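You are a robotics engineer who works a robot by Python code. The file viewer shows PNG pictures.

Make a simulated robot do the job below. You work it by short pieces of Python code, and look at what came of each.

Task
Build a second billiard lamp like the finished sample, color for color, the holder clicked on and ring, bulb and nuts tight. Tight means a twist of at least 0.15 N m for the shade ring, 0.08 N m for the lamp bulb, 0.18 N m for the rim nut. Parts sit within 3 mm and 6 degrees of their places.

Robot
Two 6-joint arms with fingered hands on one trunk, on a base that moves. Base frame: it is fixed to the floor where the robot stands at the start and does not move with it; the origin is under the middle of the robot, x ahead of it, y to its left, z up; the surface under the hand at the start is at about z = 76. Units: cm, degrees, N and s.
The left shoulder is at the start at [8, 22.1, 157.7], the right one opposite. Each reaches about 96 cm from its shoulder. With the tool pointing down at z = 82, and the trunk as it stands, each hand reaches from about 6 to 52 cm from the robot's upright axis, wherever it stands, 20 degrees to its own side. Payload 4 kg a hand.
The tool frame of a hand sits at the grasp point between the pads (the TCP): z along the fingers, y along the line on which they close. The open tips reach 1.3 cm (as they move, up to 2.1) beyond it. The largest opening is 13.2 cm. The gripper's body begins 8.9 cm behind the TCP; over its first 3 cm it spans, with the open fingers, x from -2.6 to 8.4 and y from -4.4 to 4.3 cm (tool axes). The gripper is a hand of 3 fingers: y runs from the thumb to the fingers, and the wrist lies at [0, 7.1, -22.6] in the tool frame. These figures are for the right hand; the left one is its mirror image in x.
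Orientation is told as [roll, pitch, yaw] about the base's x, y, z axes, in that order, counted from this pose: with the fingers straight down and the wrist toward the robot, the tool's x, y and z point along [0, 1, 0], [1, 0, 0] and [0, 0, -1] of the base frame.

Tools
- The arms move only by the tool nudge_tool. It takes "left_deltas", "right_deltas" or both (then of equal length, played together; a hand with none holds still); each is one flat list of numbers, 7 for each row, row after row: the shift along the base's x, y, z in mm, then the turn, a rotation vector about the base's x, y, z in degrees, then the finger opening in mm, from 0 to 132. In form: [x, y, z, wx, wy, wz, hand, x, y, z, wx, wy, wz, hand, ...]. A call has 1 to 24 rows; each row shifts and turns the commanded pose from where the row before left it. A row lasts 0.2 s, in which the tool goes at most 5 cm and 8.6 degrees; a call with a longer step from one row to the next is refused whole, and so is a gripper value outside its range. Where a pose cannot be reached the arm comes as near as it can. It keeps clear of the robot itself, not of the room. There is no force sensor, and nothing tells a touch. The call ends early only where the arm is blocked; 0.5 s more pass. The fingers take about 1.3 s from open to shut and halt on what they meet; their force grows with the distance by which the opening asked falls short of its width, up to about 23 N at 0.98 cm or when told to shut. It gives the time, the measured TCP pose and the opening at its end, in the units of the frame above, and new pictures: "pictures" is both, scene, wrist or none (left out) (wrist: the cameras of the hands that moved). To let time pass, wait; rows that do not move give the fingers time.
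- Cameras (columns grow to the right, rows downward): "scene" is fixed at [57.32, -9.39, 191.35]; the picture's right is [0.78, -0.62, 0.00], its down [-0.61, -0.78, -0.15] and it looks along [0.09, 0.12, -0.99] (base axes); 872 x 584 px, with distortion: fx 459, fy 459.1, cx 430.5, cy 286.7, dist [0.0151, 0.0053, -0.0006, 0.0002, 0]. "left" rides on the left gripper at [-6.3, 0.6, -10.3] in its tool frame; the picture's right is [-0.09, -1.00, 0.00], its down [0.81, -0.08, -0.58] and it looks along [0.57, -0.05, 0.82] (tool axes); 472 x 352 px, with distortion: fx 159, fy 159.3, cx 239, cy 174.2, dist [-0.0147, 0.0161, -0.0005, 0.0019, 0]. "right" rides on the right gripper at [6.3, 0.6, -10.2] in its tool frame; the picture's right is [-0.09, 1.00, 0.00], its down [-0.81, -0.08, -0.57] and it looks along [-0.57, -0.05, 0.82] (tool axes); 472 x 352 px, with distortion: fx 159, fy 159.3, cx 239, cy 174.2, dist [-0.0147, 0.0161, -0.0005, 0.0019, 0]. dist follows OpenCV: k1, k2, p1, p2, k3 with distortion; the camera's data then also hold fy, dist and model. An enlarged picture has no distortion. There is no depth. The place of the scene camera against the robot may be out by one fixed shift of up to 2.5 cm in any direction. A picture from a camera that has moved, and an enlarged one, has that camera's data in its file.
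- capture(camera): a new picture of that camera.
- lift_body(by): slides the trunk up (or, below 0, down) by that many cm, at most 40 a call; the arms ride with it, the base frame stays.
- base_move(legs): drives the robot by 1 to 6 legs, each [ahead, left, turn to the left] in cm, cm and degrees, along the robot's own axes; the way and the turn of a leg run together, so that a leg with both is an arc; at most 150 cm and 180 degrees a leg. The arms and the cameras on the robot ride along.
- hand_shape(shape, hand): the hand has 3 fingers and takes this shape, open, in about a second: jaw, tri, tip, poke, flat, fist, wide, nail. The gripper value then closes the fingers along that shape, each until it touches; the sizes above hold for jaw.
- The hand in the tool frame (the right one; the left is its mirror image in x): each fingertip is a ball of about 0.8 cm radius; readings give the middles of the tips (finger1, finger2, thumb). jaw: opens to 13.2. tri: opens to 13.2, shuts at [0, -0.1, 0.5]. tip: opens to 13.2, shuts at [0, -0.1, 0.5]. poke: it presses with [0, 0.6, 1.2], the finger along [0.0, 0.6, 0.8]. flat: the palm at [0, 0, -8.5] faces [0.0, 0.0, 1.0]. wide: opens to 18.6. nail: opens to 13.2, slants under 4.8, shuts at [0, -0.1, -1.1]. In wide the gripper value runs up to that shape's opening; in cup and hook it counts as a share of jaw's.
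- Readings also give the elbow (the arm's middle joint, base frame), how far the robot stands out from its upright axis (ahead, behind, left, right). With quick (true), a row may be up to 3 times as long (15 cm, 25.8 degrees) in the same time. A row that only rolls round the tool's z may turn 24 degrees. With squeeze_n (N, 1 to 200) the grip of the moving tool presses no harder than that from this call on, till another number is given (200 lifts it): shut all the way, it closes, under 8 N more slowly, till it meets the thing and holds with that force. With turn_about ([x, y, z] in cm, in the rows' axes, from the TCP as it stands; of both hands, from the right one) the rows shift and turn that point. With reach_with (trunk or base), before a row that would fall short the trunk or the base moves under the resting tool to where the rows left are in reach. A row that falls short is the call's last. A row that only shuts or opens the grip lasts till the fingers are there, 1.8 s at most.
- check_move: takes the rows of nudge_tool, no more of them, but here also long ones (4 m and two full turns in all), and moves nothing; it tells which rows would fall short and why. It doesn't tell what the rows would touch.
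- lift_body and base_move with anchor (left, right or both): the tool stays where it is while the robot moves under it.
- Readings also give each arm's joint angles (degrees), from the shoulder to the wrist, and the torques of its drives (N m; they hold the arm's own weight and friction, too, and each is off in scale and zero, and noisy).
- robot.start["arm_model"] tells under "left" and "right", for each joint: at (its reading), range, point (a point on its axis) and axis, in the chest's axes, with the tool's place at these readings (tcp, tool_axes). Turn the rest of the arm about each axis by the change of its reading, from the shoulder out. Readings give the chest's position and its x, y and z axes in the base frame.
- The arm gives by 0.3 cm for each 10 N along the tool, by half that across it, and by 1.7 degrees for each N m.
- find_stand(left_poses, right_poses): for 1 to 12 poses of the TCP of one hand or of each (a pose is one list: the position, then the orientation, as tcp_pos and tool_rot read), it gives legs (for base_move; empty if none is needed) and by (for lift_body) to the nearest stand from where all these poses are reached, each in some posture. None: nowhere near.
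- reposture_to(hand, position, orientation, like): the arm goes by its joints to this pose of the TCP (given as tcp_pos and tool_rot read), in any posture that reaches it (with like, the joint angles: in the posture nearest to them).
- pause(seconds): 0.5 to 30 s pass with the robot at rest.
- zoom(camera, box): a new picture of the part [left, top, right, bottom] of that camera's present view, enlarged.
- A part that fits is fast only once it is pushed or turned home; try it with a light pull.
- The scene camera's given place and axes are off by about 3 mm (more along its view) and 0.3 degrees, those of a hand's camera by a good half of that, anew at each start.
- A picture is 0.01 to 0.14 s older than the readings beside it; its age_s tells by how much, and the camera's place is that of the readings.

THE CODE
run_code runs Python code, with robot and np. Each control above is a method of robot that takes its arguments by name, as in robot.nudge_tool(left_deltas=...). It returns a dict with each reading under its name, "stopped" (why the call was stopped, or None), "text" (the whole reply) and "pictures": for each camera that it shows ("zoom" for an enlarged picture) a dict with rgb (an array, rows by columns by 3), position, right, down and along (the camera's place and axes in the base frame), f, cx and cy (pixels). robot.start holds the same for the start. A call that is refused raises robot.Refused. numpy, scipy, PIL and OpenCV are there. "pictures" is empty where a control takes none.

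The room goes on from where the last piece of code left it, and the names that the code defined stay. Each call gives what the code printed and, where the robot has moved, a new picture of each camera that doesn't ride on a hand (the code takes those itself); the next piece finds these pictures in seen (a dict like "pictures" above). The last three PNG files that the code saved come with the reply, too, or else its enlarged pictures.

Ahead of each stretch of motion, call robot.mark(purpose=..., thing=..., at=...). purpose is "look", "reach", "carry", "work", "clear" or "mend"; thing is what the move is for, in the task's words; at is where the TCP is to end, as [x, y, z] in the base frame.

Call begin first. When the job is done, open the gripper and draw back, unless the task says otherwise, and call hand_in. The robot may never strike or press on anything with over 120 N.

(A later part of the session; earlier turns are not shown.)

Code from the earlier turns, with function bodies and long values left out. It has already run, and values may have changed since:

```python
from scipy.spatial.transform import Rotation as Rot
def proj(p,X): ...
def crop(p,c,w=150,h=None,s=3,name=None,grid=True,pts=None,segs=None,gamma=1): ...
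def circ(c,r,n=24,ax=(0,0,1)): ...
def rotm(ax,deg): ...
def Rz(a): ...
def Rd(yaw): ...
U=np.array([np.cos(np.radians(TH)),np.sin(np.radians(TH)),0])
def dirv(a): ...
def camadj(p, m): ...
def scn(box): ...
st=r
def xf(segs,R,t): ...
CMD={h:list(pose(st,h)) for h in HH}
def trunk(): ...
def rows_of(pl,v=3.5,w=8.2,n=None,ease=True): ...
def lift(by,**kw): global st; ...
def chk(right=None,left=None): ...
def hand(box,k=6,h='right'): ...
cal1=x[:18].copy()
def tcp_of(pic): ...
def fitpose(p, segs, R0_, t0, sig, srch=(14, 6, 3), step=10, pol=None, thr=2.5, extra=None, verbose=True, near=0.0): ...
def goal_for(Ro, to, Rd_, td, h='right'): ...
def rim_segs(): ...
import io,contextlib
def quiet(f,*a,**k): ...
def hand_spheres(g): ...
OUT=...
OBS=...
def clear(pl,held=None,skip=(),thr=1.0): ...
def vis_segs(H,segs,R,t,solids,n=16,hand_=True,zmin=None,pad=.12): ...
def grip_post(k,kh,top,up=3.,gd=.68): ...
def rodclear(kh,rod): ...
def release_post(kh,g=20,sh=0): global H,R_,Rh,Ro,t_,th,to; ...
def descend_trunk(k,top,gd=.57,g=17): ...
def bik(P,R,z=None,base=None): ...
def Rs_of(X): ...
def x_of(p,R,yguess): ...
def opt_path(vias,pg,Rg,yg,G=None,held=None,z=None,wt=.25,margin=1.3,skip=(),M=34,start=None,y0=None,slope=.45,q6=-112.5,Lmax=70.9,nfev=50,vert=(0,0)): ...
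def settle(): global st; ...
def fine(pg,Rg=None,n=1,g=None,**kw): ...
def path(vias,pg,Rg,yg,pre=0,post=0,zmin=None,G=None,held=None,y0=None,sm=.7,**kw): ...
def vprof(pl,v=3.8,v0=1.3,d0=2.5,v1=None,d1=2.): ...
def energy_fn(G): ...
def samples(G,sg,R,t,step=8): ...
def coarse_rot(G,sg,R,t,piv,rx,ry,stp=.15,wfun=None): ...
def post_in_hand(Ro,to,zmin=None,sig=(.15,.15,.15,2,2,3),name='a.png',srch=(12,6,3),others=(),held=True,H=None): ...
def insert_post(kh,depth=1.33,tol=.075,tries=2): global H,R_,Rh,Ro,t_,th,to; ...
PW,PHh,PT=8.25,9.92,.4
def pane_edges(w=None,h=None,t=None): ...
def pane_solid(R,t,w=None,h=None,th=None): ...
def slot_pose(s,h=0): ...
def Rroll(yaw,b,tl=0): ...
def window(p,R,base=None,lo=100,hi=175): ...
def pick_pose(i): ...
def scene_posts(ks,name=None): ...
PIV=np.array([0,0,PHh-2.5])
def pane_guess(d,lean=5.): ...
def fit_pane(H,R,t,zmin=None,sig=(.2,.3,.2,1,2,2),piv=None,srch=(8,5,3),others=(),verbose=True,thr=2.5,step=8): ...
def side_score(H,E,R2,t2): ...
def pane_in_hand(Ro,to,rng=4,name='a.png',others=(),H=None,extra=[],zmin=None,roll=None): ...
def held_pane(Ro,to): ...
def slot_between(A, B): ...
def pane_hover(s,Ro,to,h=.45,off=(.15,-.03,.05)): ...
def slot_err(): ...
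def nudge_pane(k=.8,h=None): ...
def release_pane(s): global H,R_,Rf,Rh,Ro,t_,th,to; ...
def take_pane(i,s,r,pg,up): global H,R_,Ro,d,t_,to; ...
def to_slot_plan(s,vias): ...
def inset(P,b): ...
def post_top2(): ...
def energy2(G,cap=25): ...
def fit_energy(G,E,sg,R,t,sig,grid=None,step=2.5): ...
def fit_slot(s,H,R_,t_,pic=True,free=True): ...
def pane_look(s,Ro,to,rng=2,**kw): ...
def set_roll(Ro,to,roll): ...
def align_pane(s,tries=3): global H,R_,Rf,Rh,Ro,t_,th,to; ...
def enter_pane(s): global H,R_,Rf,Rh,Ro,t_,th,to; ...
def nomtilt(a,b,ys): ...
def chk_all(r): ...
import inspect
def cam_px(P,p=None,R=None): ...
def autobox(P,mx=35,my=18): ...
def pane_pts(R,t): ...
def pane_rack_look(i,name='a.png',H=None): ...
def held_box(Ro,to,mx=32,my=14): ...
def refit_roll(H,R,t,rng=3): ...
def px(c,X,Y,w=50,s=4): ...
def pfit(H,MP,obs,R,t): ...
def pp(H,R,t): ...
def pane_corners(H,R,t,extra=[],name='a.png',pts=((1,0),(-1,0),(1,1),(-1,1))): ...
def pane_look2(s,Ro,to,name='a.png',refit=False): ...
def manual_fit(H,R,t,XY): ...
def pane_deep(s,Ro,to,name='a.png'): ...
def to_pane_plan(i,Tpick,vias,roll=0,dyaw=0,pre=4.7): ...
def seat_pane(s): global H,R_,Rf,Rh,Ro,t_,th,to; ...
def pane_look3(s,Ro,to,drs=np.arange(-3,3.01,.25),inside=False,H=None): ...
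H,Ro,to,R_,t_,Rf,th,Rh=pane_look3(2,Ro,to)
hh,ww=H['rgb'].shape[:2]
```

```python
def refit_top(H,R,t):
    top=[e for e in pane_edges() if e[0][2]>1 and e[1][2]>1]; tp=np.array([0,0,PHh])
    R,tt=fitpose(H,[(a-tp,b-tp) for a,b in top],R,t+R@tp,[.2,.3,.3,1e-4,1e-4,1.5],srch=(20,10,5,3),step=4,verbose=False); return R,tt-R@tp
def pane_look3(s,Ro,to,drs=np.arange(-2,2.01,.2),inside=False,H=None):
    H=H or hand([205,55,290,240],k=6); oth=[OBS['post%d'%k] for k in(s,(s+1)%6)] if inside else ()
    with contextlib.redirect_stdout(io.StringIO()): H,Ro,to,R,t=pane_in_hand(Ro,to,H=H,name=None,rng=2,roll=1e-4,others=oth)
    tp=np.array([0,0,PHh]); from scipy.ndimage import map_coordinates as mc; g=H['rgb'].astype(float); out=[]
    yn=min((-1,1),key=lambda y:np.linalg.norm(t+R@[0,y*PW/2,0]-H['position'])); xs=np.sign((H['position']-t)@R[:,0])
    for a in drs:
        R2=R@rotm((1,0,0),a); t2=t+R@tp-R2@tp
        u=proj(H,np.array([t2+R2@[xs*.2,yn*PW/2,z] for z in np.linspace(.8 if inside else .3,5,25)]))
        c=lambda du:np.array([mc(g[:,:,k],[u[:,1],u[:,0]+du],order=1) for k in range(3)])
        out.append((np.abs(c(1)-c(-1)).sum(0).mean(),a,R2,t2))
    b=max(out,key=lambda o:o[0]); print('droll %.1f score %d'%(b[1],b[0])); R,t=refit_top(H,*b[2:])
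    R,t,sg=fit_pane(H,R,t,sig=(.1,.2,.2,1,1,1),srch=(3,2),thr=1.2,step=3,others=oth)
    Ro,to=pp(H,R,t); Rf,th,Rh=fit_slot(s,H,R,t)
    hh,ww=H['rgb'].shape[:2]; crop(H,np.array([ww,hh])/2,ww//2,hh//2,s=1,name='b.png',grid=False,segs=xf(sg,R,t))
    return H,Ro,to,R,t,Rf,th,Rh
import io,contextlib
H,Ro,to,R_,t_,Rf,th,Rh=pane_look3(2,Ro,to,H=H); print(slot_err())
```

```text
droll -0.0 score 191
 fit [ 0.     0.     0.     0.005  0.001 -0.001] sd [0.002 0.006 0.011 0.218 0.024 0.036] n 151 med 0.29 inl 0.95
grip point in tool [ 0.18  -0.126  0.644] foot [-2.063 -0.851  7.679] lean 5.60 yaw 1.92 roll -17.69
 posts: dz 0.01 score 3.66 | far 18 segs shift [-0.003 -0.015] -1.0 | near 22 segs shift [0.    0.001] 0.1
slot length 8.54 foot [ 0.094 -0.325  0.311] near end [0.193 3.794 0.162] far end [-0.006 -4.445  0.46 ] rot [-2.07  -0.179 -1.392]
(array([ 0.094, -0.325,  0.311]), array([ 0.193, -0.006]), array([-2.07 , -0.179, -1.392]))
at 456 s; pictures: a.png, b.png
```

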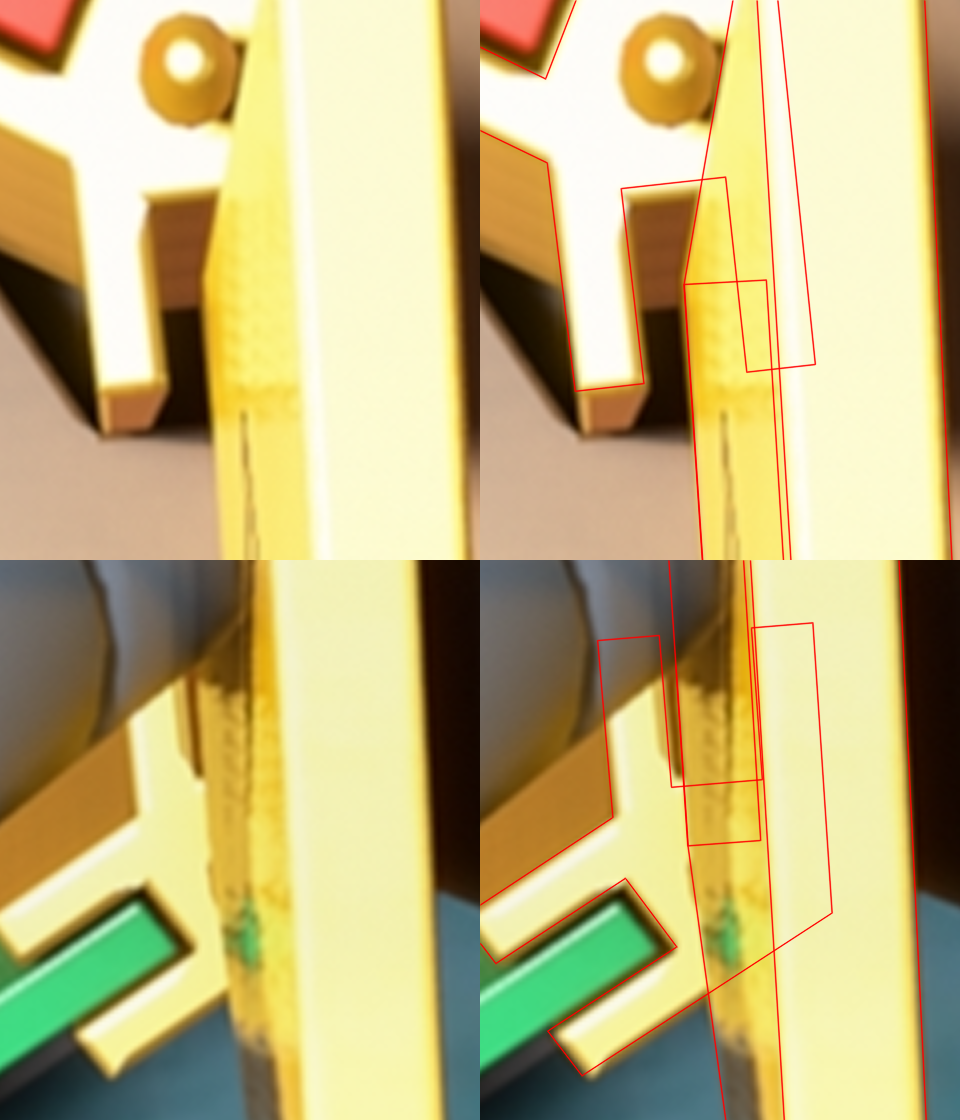

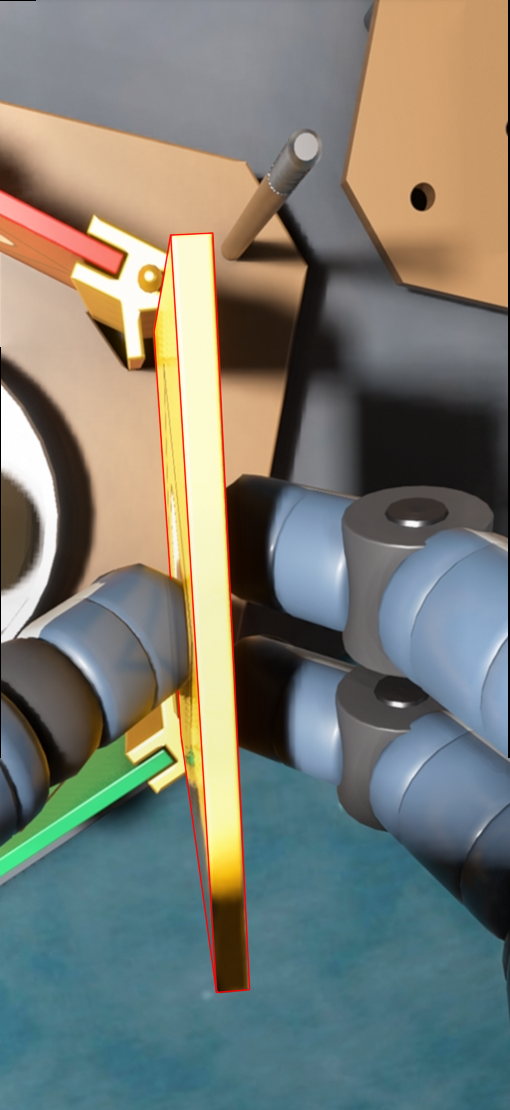

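```python
pg,Rg=goal_for(R_,t_,Rf,th+[0,0,.38]); print(pg-CMD['right'][0]); fine(pg,Rg,n=2)
H,Ro,to,R_,t_,Rf,th,Rh=pane_look3(2,Ro,to); print(slot_err(),st['right_fingertips'])
```

```text
[ 0.069 -0.063  0.075]
droll 2.0 score 138
 fit [ 0.001 -0.004 -0.007 -0.155 -0.011  0.013] sd [0.002 0.009 0.017 0.32  0.027 0.041] n 135 med 0.34 inl 0.91
grip point in tool [ 0.238 -0.122  0.585] foot [-1.815 -0.817  7.682] lean 5.37 yaw 1.79 roll -16.13
 posts: dz 0.12 score 3.70 | far 21 segs shift [-0.004 -0.008] -0.4 | near 19 segs shift [0.002 0.005] 0.4
slot length 8.53 foot [-0.04   0.325  0.487] near end [-0.078  4.446  0.612] far end [-0.001 -3.796  0.362] rot [ 1.729 -0.238  0.518]
(array([-0.04 ,  0.325,  0.487]), array([-0.078, -0.001]), array([ 1.729, -0.238,  0.518])) [[1.2, 0.83, 0.46], [-1.23, 0.6, 0.35], [-0.03, -0.98, 0.28]]
at 458 s; pictures: scene, a.png, b.png
```

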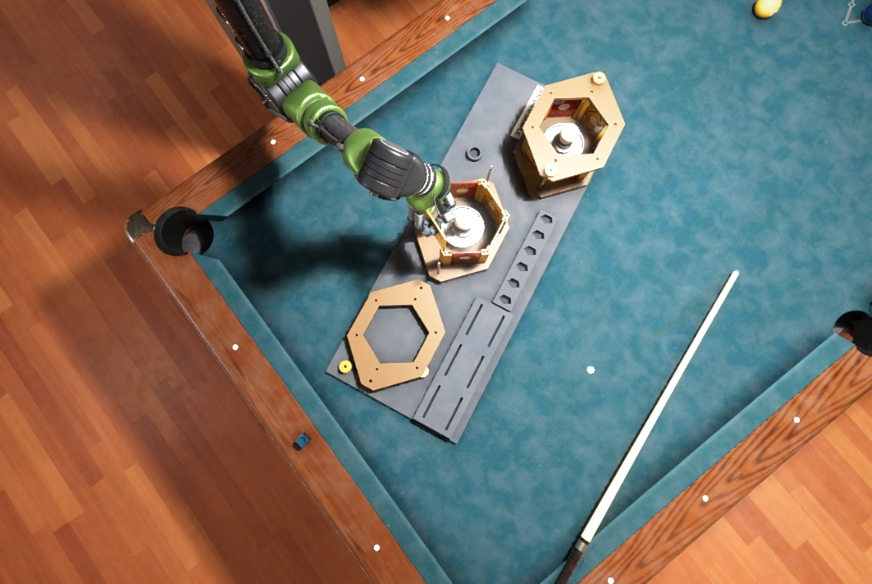

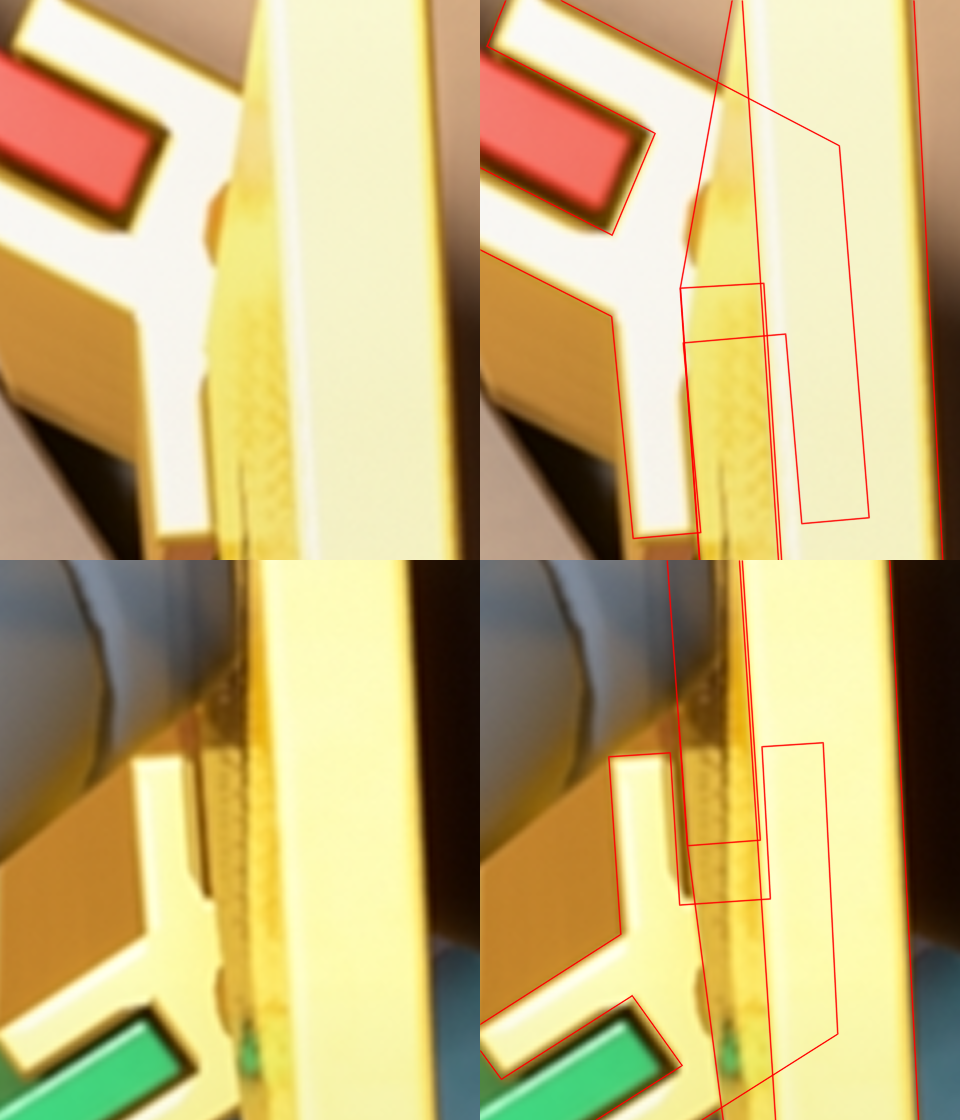

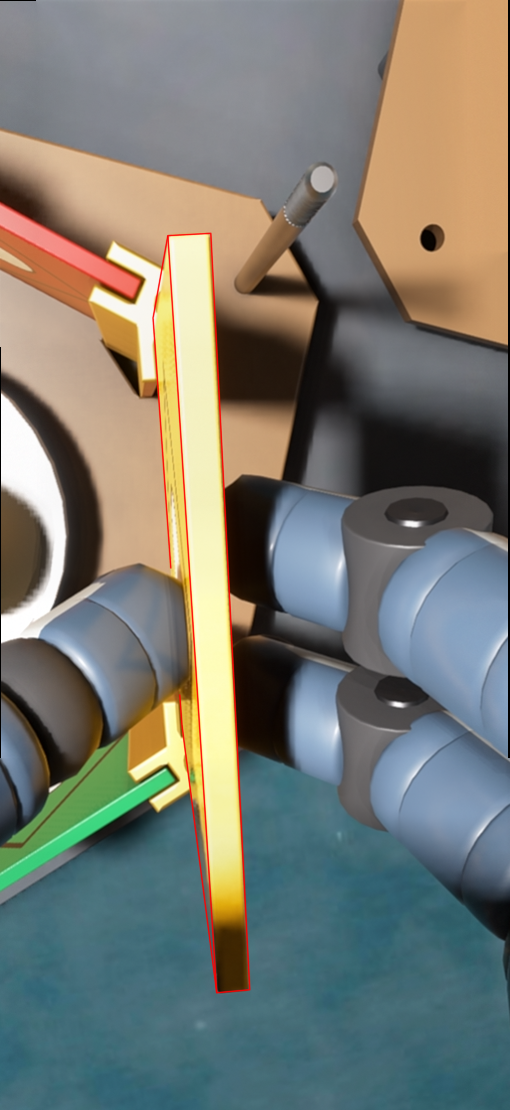

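```python
def pane_look4(s,Ro,to,roll,inside=False):
    H=hand([205,55,290,240],k=6); oth=[OBS['post%d'%k] for k in(s,(s+1)%6)] if inside else ()
    Ro,to=set_roll(Ro,to,roll); H,Ro,to,R,t=pane_in_hand(Ro,to,H=H,name=None,rng=1,roll=1e-4,others=oth)
    Rf,th,Rh=fit_slot(s,H,R,t); return H,Ro,to,R,t,Rf,th,Rh
H,Ro,to,R_,t_,Rf,th,Rh=pane_look4(2,Ro,to,-17.69); print(slot_err())
```

```text
fit [ 0.    -0.    -0.    -0.    -0.002 -0.003] sd [0.002 0.002 0.007 0.    0.024 0.033] n 142 med 0.29 inl 0.95
grip point in tool [ 0.179 -0.126  0.641] foot [-2.067 -0.827  7.679] lean 5.42 yaw 1.69 roll -17.70 score 2.68
 posts: dz 0.12 score 3.72 | far 20 segs shift [-0.005 -0.011] -0.5 | near 19 segs shift [0.001 0.005] 0.4
slot length 8.53 foot [-0.032  0.086  0.411] near end [-0.067  4.208  0.423] far end [ 0.002 -4.037  0.398] rot [ 0.168 -0.247  0.476]
(array([-0.032,  0.086,  0.411]), array([-0.067,  0.002]), array([ 0.168, -0.247,  0.476]))
at 458 s; pictures: a.png
```

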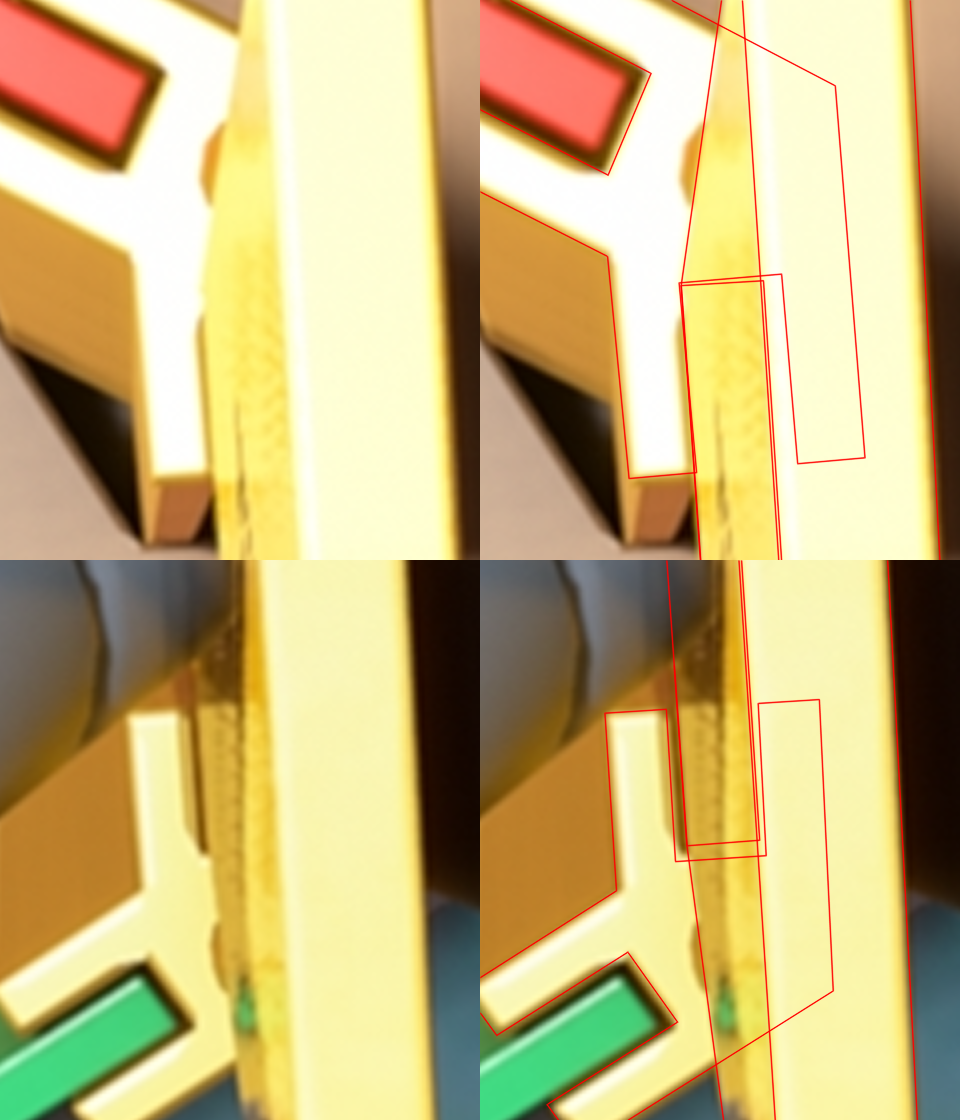

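```python
e,ends,rv=slot_err(); D=Rz(-rv[2]*.8); pg,Rg=goal_for(R_,t_,D@R_,t_+Rh@[.038,-.085,0]); fine(pg,Rg,n=1)
H,Ro,to,R_,t_,Rf,th,Rh=pane_look4(2,Ro,to,-17.69); print(slot_err(),st['right_fingertips'])
```

```text
fit [-0. -0. -0. -0.  0.  0.] sd [0.002 0.002 0.007 0.    0.024 0.033] n 143 med 0.27 inl 0.96
grip point in tool [ 0.178 -0.128  0.644] foot [-2.067 -0.83   7.682] lean 5.42 yaw 1.69 roll -17.69 score 2.77
 posts: dz 0.16 score 3.74 | far 20 segs shift [-0.005 -0.013] -0.7 | near 21 segs shift [0.001 0.002] 0.3
slot length 8.54 foot [ 0.003 -0.048  0.455] near end [0.008 4.075 0.463] far end [-0.001 -4.17   0.446] rot [ 0.106 -0.187 -0.068]
(array([ 0.003, -0.048,  0.455]), array([ 0.008, -0.001]), array([ 0.106, -0.187, -0.068])) [[1.2, 0.83, 0.46], [-1.23, 0.6, 0.35], [-0.03, -0.98, 0.28]]
at 459 s; pictures: scene, a.png
```

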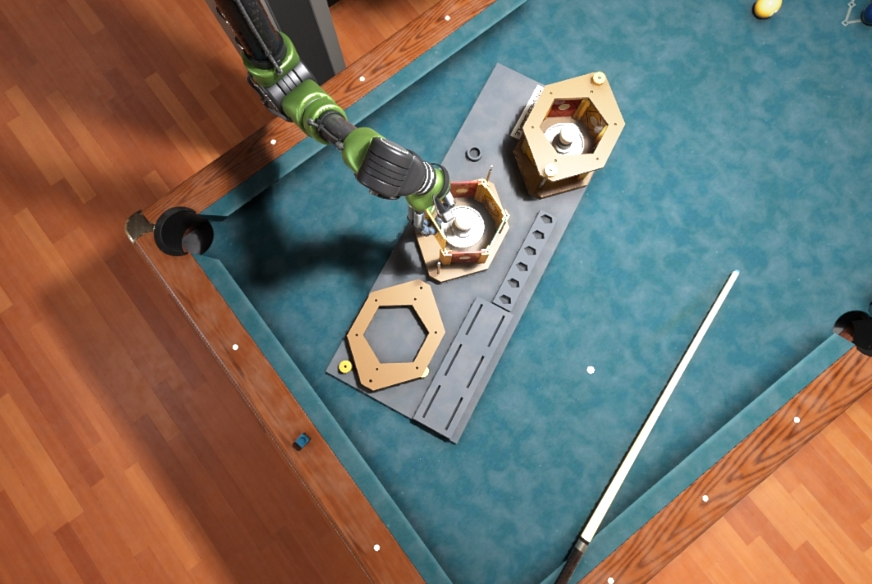

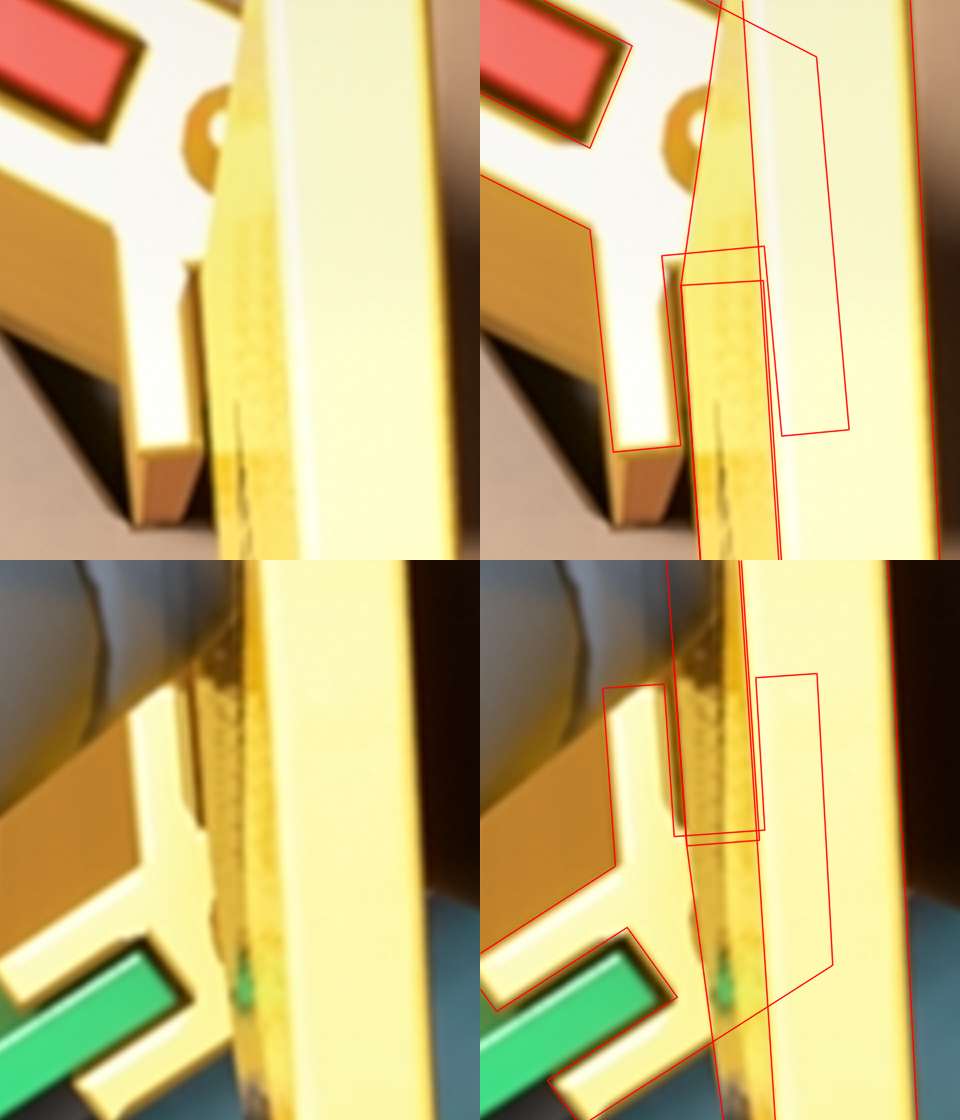

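```python
g0=to+Ro@PIV; lift(-slot_err()[0][2]-.6)
H,Ro,to,R_,t_,Rf,th,Rh=pane_look4(2,Ro,to,-17.69,inside=True); print('slip',to+Ro@PIV-g0,slot_err())
```

```text
t 459.5 right [74.2  10.61 96.34] [17.8, -5.6, 175.1] w 0.2 | dev [0.212 0.195 0.429] [-0.06   0.07  -0.068] | trunk 142.34 q [ 20.3  -3.3 123.2  31.8 -96.4 102.4] tq [-0.97  7.46  7.13  0.74  0.45 -0.05]
 fit [ 0.    -0.    -0.    -0.     0.001  0.002] sd [0.002 0.003 0.007 0.    0.028 0.037] n 122 med 0.28 inl 0.97
grip point in tool [ 0.177 -0.129  0.642] foot [-2.069 -0.814  7.682] lean 5.29 yaw 1.27 roll -17.70 score 2.65
 posts: dz 0.11 score 3.63 | far 21 segs shift [-0.008 -0.02 ] -0.9 | near 21 segs shift [-0.001  0.002] 0.1
slot length 8.54 foot [ 0.027 -0.012 -0.601] near end [ 0.003  4.111 -0.599] far end [ 0.05  -4.135 -0.603] rot [ 0.018 -0.304  0.324]
slip [-0.001 -0.    -0.002] (array([ 0.027, -0.012, -0.601]), array([0.003, 0.05 ]), array([ 0.018, -0.304,  0.324]))
at 459 s; pictures: scene, a.png
```

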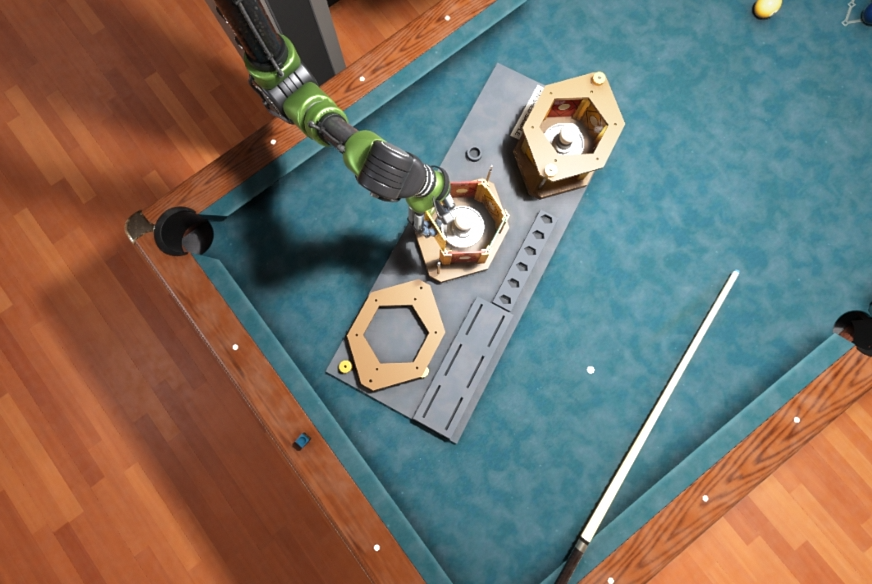

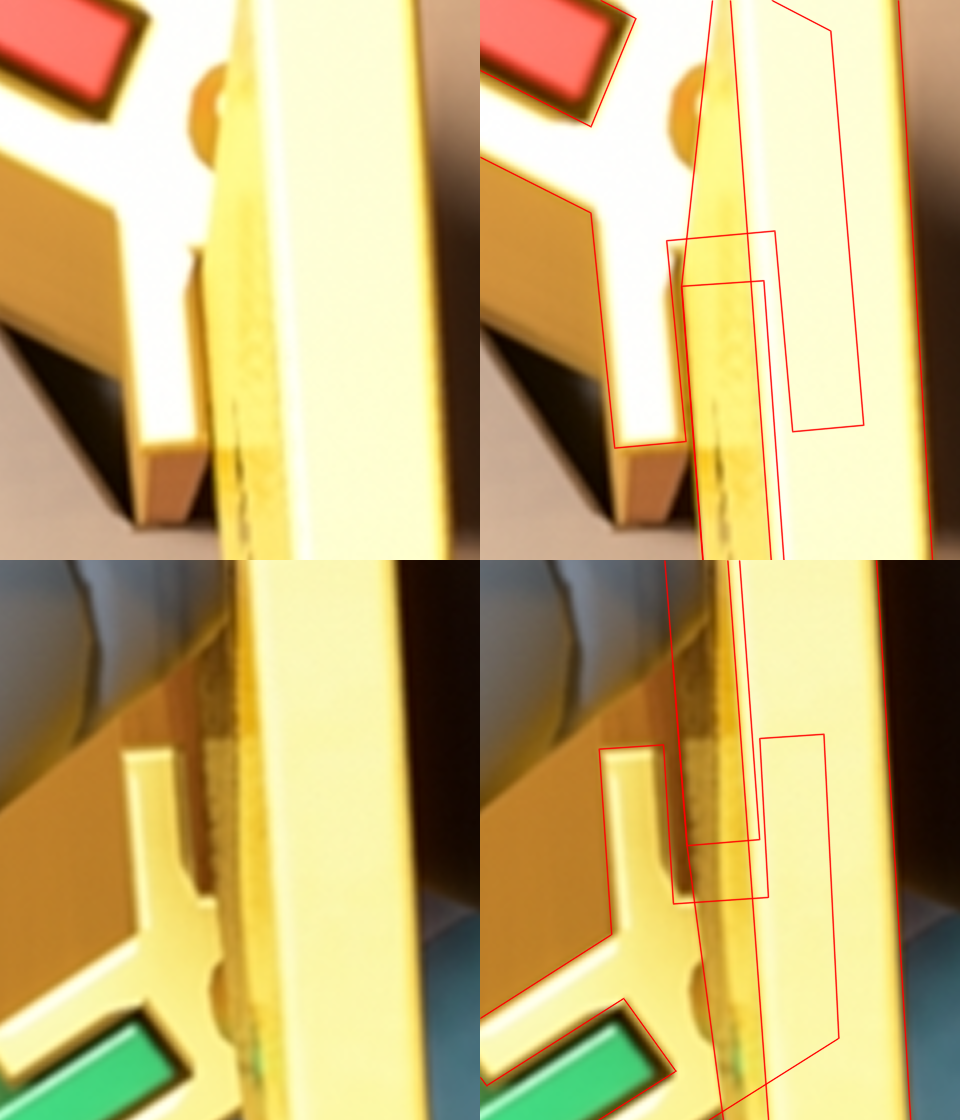

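```python
dz=PHh+slot_err()[0][2]-.02
clear(dict(P=np.array([CMD['right'][0]-[0,0,z] for z in np.linspace(0,dz,31)]),R=[CMD['right'][1]]*31,G=[16]*31),thr=2)
S=hand_spheres(16); P=CMD['right'][0]-[0,0,dz]+S[:,:3]@CMD['right'][1].T; m=(OBS['rodB'](P)-S[:,3]).min(); print(m); assert m>.8
seat_pane(2)
```

```text
clear {'bulb': (2.13, 0.97, 32), 'post2': (1.9, 0.68, 13), 'post3': (1.53, 0.77, 0), 'pane_3': (3.47, 0.97, 0)}
3.975994854986776
down 9.299193453554674
clear {}
t 461.3 right [74.2  10.67 87.09] [17.8, -5.6, 174.9] w 0.19 | dev [0.212 0.255 0.478] [-0.06   0.07  -0.268] | trunk 132.95 q [ 20.3  -3.2 123.4  31.8 -96.6 102.6] tq [-1.2   7.36  7.27  0.71  0.43 -0.01]
grip point in tool [ 0.182 -0.124  0.641] yaw 0.87
 posts: dz 0.04 score 2.91 | far 28 segs shift [0.042 0.028] 0.2 | near 28 segs shift [ 0.001 -0.003] -0.2
slot length 8.48 foot [ 0.034 -0.05  -9.86 ] near end [ 0.013  4.073 -9.855] far end [ 0.055 -4.172 -9.865] rot [ 0.058 -0.333  0.283]
pane top in slot frame [-0.023 -0.058  0.061]
at 461 s; pictures: scene, a.png
```

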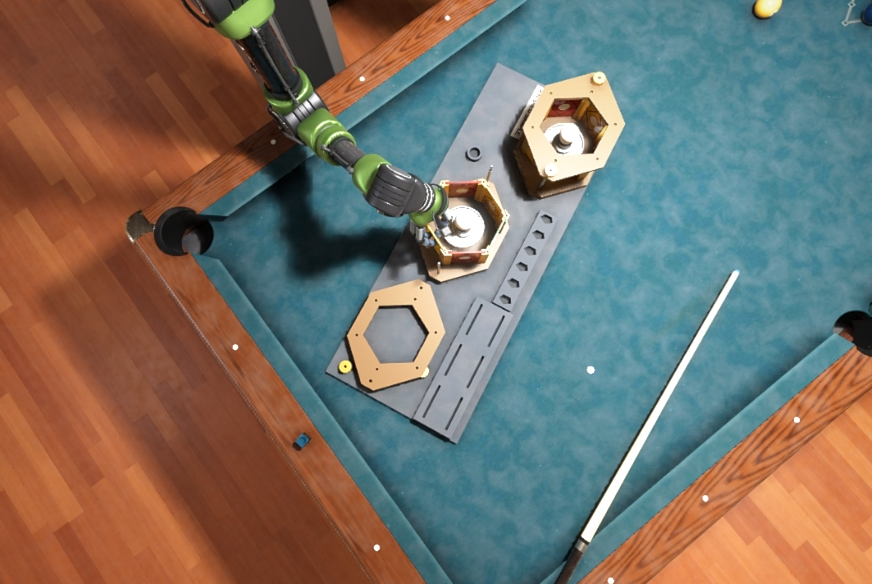

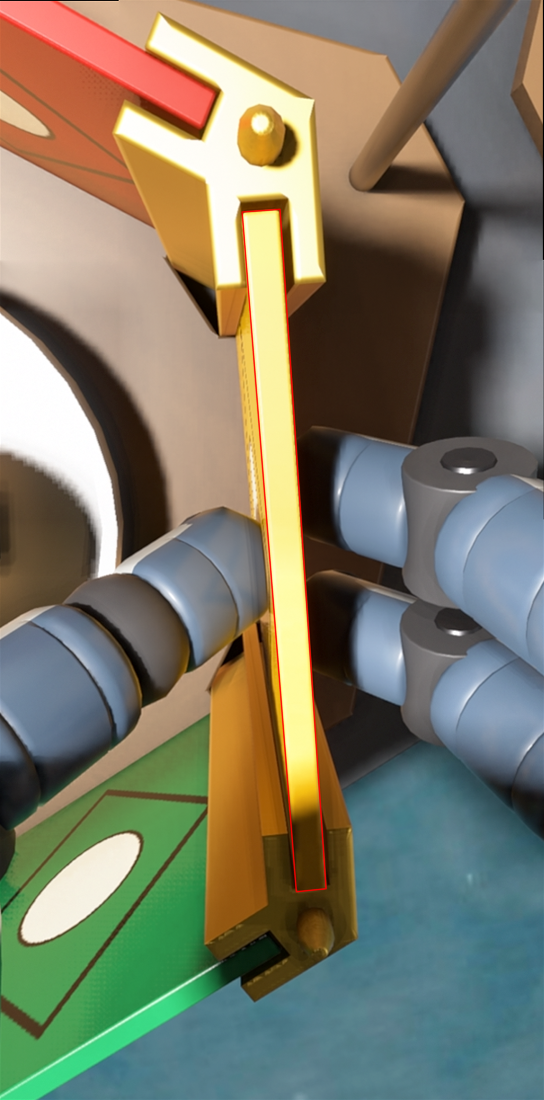

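```python
release_pane(2); YCUR=-185
print(OUT); 
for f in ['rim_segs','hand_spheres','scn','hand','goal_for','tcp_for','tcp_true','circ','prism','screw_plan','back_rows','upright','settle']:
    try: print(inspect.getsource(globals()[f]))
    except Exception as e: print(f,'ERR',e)
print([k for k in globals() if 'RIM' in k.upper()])
```

```text
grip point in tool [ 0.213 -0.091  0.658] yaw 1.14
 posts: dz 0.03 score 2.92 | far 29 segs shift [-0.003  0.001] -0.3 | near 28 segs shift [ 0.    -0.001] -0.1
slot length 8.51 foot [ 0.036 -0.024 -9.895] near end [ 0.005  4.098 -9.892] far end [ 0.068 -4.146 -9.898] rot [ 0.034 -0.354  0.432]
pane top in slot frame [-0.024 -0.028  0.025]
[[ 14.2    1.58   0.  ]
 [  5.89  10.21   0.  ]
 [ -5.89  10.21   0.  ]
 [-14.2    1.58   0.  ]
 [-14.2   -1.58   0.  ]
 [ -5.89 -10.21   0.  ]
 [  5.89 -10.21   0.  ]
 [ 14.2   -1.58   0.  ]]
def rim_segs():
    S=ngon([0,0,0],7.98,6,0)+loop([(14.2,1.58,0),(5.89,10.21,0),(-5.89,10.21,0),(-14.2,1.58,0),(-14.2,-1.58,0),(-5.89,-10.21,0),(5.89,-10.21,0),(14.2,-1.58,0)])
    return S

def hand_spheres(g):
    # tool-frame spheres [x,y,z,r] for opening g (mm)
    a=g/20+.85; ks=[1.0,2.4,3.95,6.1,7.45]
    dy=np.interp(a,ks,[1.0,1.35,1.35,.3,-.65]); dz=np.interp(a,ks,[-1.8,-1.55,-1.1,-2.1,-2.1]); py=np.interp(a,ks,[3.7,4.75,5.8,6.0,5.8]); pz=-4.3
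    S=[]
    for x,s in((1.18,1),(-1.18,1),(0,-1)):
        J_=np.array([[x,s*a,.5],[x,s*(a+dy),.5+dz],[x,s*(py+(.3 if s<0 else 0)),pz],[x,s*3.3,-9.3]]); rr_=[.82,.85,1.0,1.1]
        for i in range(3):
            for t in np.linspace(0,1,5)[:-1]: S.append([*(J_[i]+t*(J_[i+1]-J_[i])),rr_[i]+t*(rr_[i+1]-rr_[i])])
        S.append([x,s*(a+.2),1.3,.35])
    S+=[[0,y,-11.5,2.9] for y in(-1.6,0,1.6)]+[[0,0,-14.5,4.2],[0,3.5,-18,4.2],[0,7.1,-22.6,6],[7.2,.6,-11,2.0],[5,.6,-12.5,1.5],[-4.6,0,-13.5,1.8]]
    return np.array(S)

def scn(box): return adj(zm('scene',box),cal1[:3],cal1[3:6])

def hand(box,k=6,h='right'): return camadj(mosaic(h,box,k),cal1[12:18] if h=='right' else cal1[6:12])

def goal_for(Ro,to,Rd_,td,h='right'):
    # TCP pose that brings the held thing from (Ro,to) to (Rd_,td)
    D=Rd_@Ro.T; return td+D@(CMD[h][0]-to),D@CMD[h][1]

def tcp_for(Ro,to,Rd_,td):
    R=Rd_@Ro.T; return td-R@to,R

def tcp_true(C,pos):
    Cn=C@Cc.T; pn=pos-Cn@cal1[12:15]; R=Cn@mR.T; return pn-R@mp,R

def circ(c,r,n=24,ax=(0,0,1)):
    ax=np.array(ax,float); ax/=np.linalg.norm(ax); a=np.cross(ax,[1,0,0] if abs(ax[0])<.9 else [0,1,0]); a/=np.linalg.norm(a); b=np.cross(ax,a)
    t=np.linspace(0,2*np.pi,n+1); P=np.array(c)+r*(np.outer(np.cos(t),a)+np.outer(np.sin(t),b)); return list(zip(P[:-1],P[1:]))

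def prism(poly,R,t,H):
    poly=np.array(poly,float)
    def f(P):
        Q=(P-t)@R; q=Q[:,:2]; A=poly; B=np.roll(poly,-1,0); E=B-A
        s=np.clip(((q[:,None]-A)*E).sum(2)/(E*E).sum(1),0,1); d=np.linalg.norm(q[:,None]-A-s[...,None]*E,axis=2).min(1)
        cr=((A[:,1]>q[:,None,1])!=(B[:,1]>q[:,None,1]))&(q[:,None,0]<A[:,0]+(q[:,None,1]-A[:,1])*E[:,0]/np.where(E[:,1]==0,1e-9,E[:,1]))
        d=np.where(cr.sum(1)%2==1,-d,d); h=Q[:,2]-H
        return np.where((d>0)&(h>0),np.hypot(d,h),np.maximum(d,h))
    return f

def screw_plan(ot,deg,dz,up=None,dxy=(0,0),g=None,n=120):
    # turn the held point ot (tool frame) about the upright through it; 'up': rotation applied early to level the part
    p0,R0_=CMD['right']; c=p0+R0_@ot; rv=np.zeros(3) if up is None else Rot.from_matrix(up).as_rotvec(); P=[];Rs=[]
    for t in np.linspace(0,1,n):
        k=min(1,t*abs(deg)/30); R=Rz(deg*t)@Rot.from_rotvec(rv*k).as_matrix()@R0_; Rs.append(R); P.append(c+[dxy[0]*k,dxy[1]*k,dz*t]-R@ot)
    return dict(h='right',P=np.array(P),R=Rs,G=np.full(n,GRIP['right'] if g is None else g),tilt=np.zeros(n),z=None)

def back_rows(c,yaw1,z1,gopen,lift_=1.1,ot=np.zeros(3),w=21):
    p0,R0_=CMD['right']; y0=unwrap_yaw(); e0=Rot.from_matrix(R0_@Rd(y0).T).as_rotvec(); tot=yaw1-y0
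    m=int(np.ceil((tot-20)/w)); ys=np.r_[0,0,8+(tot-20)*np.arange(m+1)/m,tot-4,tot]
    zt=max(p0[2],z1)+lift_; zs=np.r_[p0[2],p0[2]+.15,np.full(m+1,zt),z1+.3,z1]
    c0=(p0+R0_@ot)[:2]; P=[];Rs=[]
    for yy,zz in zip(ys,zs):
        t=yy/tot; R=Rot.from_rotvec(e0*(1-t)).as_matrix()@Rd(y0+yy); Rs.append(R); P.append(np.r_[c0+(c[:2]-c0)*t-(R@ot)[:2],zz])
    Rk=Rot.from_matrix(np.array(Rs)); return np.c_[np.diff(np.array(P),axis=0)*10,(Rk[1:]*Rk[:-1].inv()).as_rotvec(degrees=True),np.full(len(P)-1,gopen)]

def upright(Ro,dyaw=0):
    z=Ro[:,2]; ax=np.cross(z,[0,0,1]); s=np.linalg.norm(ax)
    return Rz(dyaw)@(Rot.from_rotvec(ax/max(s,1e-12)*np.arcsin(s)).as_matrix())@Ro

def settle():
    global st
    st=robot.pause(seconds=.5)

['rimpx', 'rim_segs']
at 462 s; pictures: scene, a.png
```

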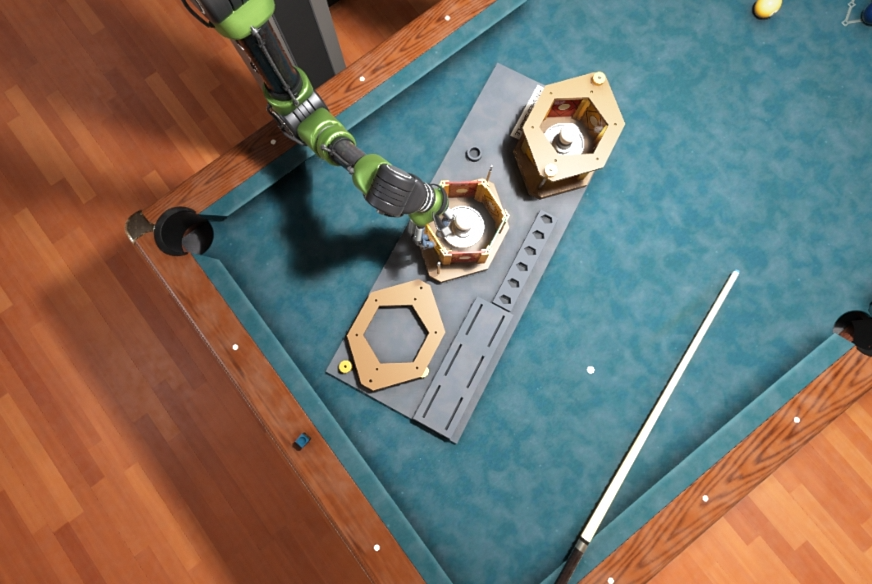

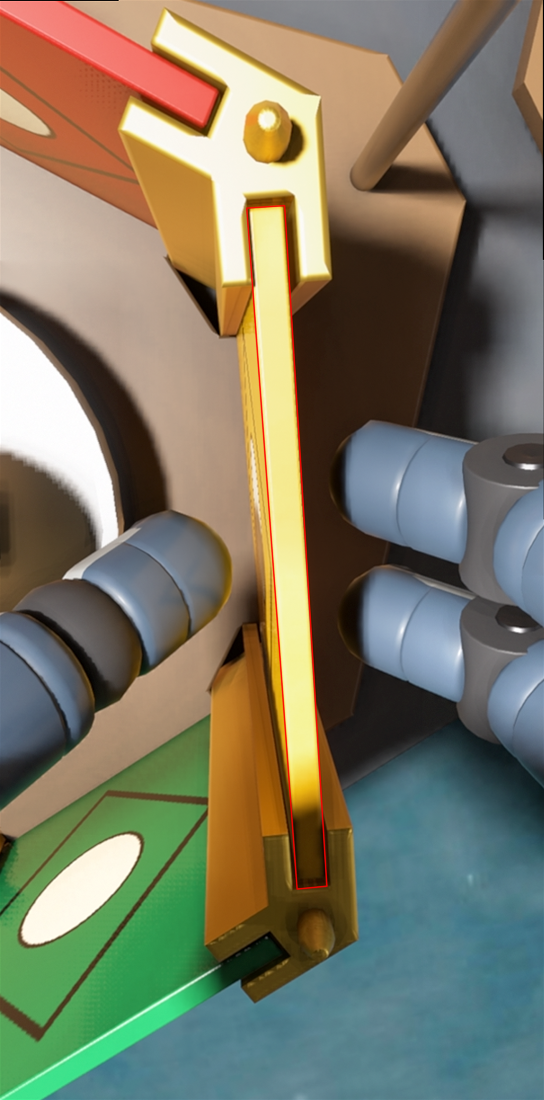

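```python
S=scn([335,270,455,400]); print(S['rgb'].shape)
def rim_holes(): 
    return [np.r_[9.485*dirv(60*k)[:2],0] for k in range(6)]+[np.array([12.57,0,0]),np.array([-12.57,0,0])]
def rim_all(): return rim_segs()+sum([circ(c,.3 if i<6 else .35,12) for i,c in enumerate(rim_holes())],[])
RR,tR=fitpose(S,rim_segs(),Rz(23.55),np.array([53.5,-.92,79.13]),[.3,.3,1e-3,1e-4,1e-4,1.],srch=(10,5,3),step=6)
print(tR,Rot.from_matrix(RR).as_rotvec(degrees=True))
hh,ww=S['rgb'].shape[:2]; crop(S,np.array([ww,hh])/2,ww//2,hh//2,s=1.3,name='a.png',grid=False,segs=xf(rim_all(),RR,tR))
for yaw in(-156.45,23.55):
    R=Rd(yaw)
    for nm,p in(('pick',np.array([53.5,-.92,78.8])),('hover',np.array([82.25,9.46,92.5]))):
        print(yaw,nm,window(p,R))
        for z in(125,130,135,140,145,150,155,158): q,L=bik(p[None],R[None],z); print('   ',z,np.round(q[0]),L.round(1))
```

```text
(583, 872, 3)
 fit [ 0.033 -0.025  0.     0.    -0.    -0.022] sd [0.006 0.006 0.001 0.    0.    0.094] n 274 med 0.43 inl 1.00
[53.54  -0.929 79.13 ] [ 0.     0.    23.528]
-156.45 pick (np.float64(136.0), np.float64(142.0))
    125 [  45.   34.   71.   37. -129.   64.] [62.9]
    130 [  45.   34.   64.   34. -123.   58.] [64.9]
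    135 [  45.   34.   54.   31. -115.   53.] [67.2]
    140 [  45.   37.   41.   29. -106.   47.] [69.9]
    145 [ 45.  46.  15.  28. -91.  39.] [72.7]
    150 [ 45.  43.  15.  28. -88.  38.] [75.8]
    155 [ 45.  40.  15.  28. -86.  36.] [79.1]
    158 [ 45.  39.  15.  28. -85.  36.] [81.2]
-156.45 hover (np.float64(142.5), np.float64(170.0))
    125 [  14.   25.  113.   57. -131.  119.] [46.2]
    130 [  14.   20.  110.   52. -127.  111.] [47.5]
    135 [  14.   16.  106.   48. -122.  104.] [49.3]
    140 [  14.   14.  101.   45. -116.   97.] [51.5]
    145 [  14.   12.   95.   42. -111.   91.] [54.1]
    150 [  14.   11.   88.   40. -105.   86.] [57.]
    155 [ 14.  11.  79.  39. -98.  80.] [60.2]
    158 [ 14.  12.  73.  39. -94.  77.] [62.2]
23.55 pick (np.float64(104.5), np.float64(152.5))
    125 [  33.   21.   93.  -33.  -90. -129.] [54.8]
    130 [  33.   19.   87.  -33.  -83. -125.] [57.2]
    135 [  33.   18.   80.  -34.  -77. -120.] [59.8]
    140 [  33.   18.   71.  -35.  -70. -115.] [62.7]
    145 [  33.   20.   60.  -38.  -62. -109.] [65.9]
    150 [  33.   25.   44.  -43.  -54. -100.] [69.3]
    155 [ 33.  36.  15. -55. -42. -82.] [72.9]
    158 [ 33.  34.  15. -57. -41. -80.] [75.1]
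23.55 hover (np.float64(139.0), np.float64(170.5))
    125 [  -5.   24.  114.  -54. -128. -123.] [45.3]
    130 [  -5.   19.  112.  -50. -123. -116.] [46.6]
    135 [  -5.   15.  108.  -46. -118. -109.] [48.5]
    140 [  -5.   12.  103.  -44. -112. -103.] [50.7]
    145 [  -5.   10.   97.  -42. -107.  -97.] [53.3]
    150 [  -5.    9.   90.  -41. -100.  -92.] [56.3]
    155 [ -5.  10.  81. -40. -94. -86.] [59.5]
    158 [ -5.  10.  75. -40. -90. -83.] [61.5]
at 462 s; pictures: a.png
```

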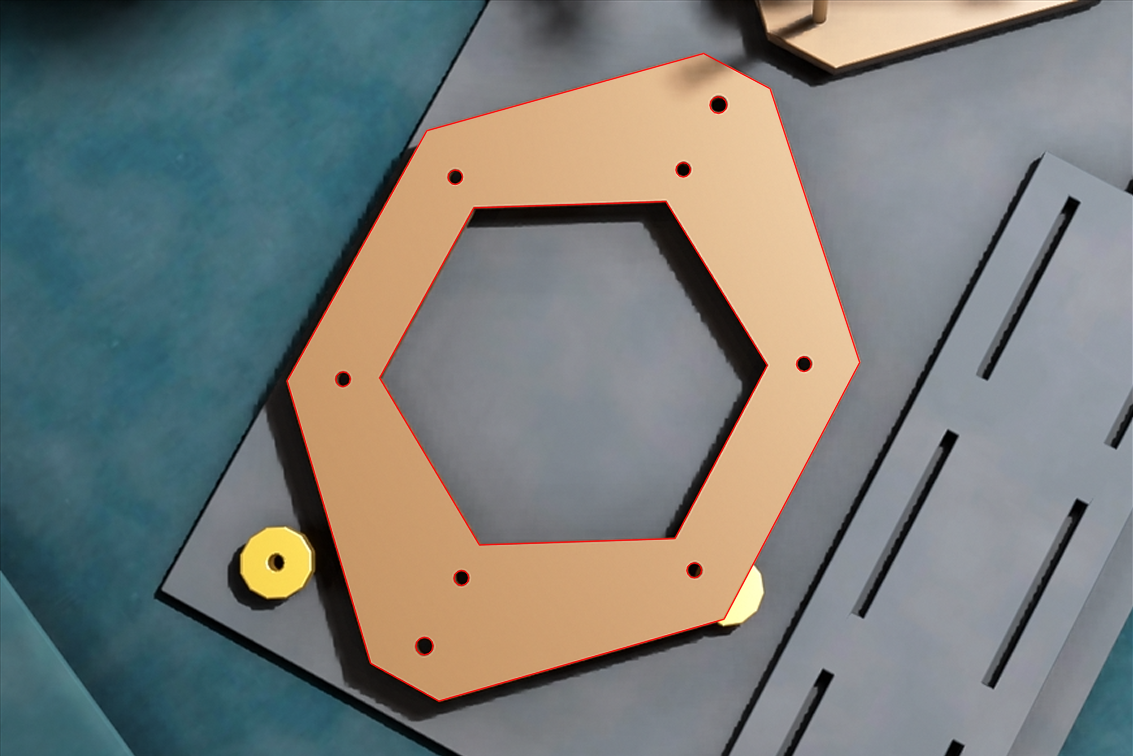

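```python
lift(9.3)
RIMC=np.array([53.54,-.93,79.13]); YR=-156.45
pick=np.r_[(RIMC+U*.35)[:2],78.9]; OFFR=np.array([-.1,-.27,-.33]); Tp=138.7; dz=trunk()-Tp
pg=pick+OFFR+[0,0,dz]; print(pg,bik(pg[None],Rd(YR)[None]))
pl=path([[63,5,93,-170]],pg,Rd(YR),YR,pre=0,post=0,zmin=82,wt=.25,G=([0,.2,.8,1],[16,16,90,90]),y0=YCUR)
r=rows_of(pl,v=vprof(pl,3.5,2.5,3.,v1=1.6)); print(len(r),dz); chk(r); print(np.round(r,1))
```

```text
t 464.2 right [74.22 10.73 96.21] [17.8, -5.7, 175.0] w 1.74 | dev [0.232 0.315 0.298] [-0.052  0.17  -0.168] | trunk 142.21 q [ 20.2  -3.2 123.4  31.8 -96.6 102.6] tq [-1.56  8.07  7.61  0.72  0.2   0.06]
[53.761 -1.061 82.08 ] (array([[  44.421,   36.329,   44.05 ,   29.579, -107.919,   48.776]]), array([69.325]))
right out of reach 0 tilt 1 qmin [  20.   -3.   44.   30. -112.   49.] qmax [ 44.  36. 123.  39. -96. 102.] jump 0.8
clear {'rodB': (1.3, 0.45, 31), 'rim': (1.34, 0.99, 38), 'floor': (1.49, 0.99, 38)}
right out of reach 0 tilt 1 qmin [  20.   -3.   44.   30. -112.   49.] qmax [ 44.  36. 123.  39. -96. 102.] jump 0.6
clear {'rodB': (1.3, 0.45, 31), 'rim': (1.32, 0.99, 38)}
11 3.5100000000000193
every row is in reach
[[ -9.5  -4.9  -6.2   0.9  -0.2   1.2  16. ]
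 [-19.   -9.7 -12.4   1.7  -0.3   2.5  16. ]
 [-23.8 -12.2 -15.5   2.1  -0.4   3.2  22.4]
 [-24.2 -12.5 -15.8   2.2  -0.4   3.3  36.8]
 [-23.8 -13.  -15.9   2.2  -0.3   3.3  51.2]
 [-23.4 -13.7 -16.    2.2  -0.3   3.2  65.6]
 [-23.1 -14.  -16.1   2.2  -0.2   3.2  79.9]
 [-22.8 -14.2 -16.4   2.1  -0.2   3.1  89.9]
 [-19.8 -12.5 -14.5   1.8  -0.1   2.6  90. ]
 [ -8.8  -5.6  -6.5   0.8  -0.1   1.2  90. ]
 [ -4.1  -2.6  -3.    0.4  -0.    0.5  90. ]]
at 464 s; pictures: scene
```

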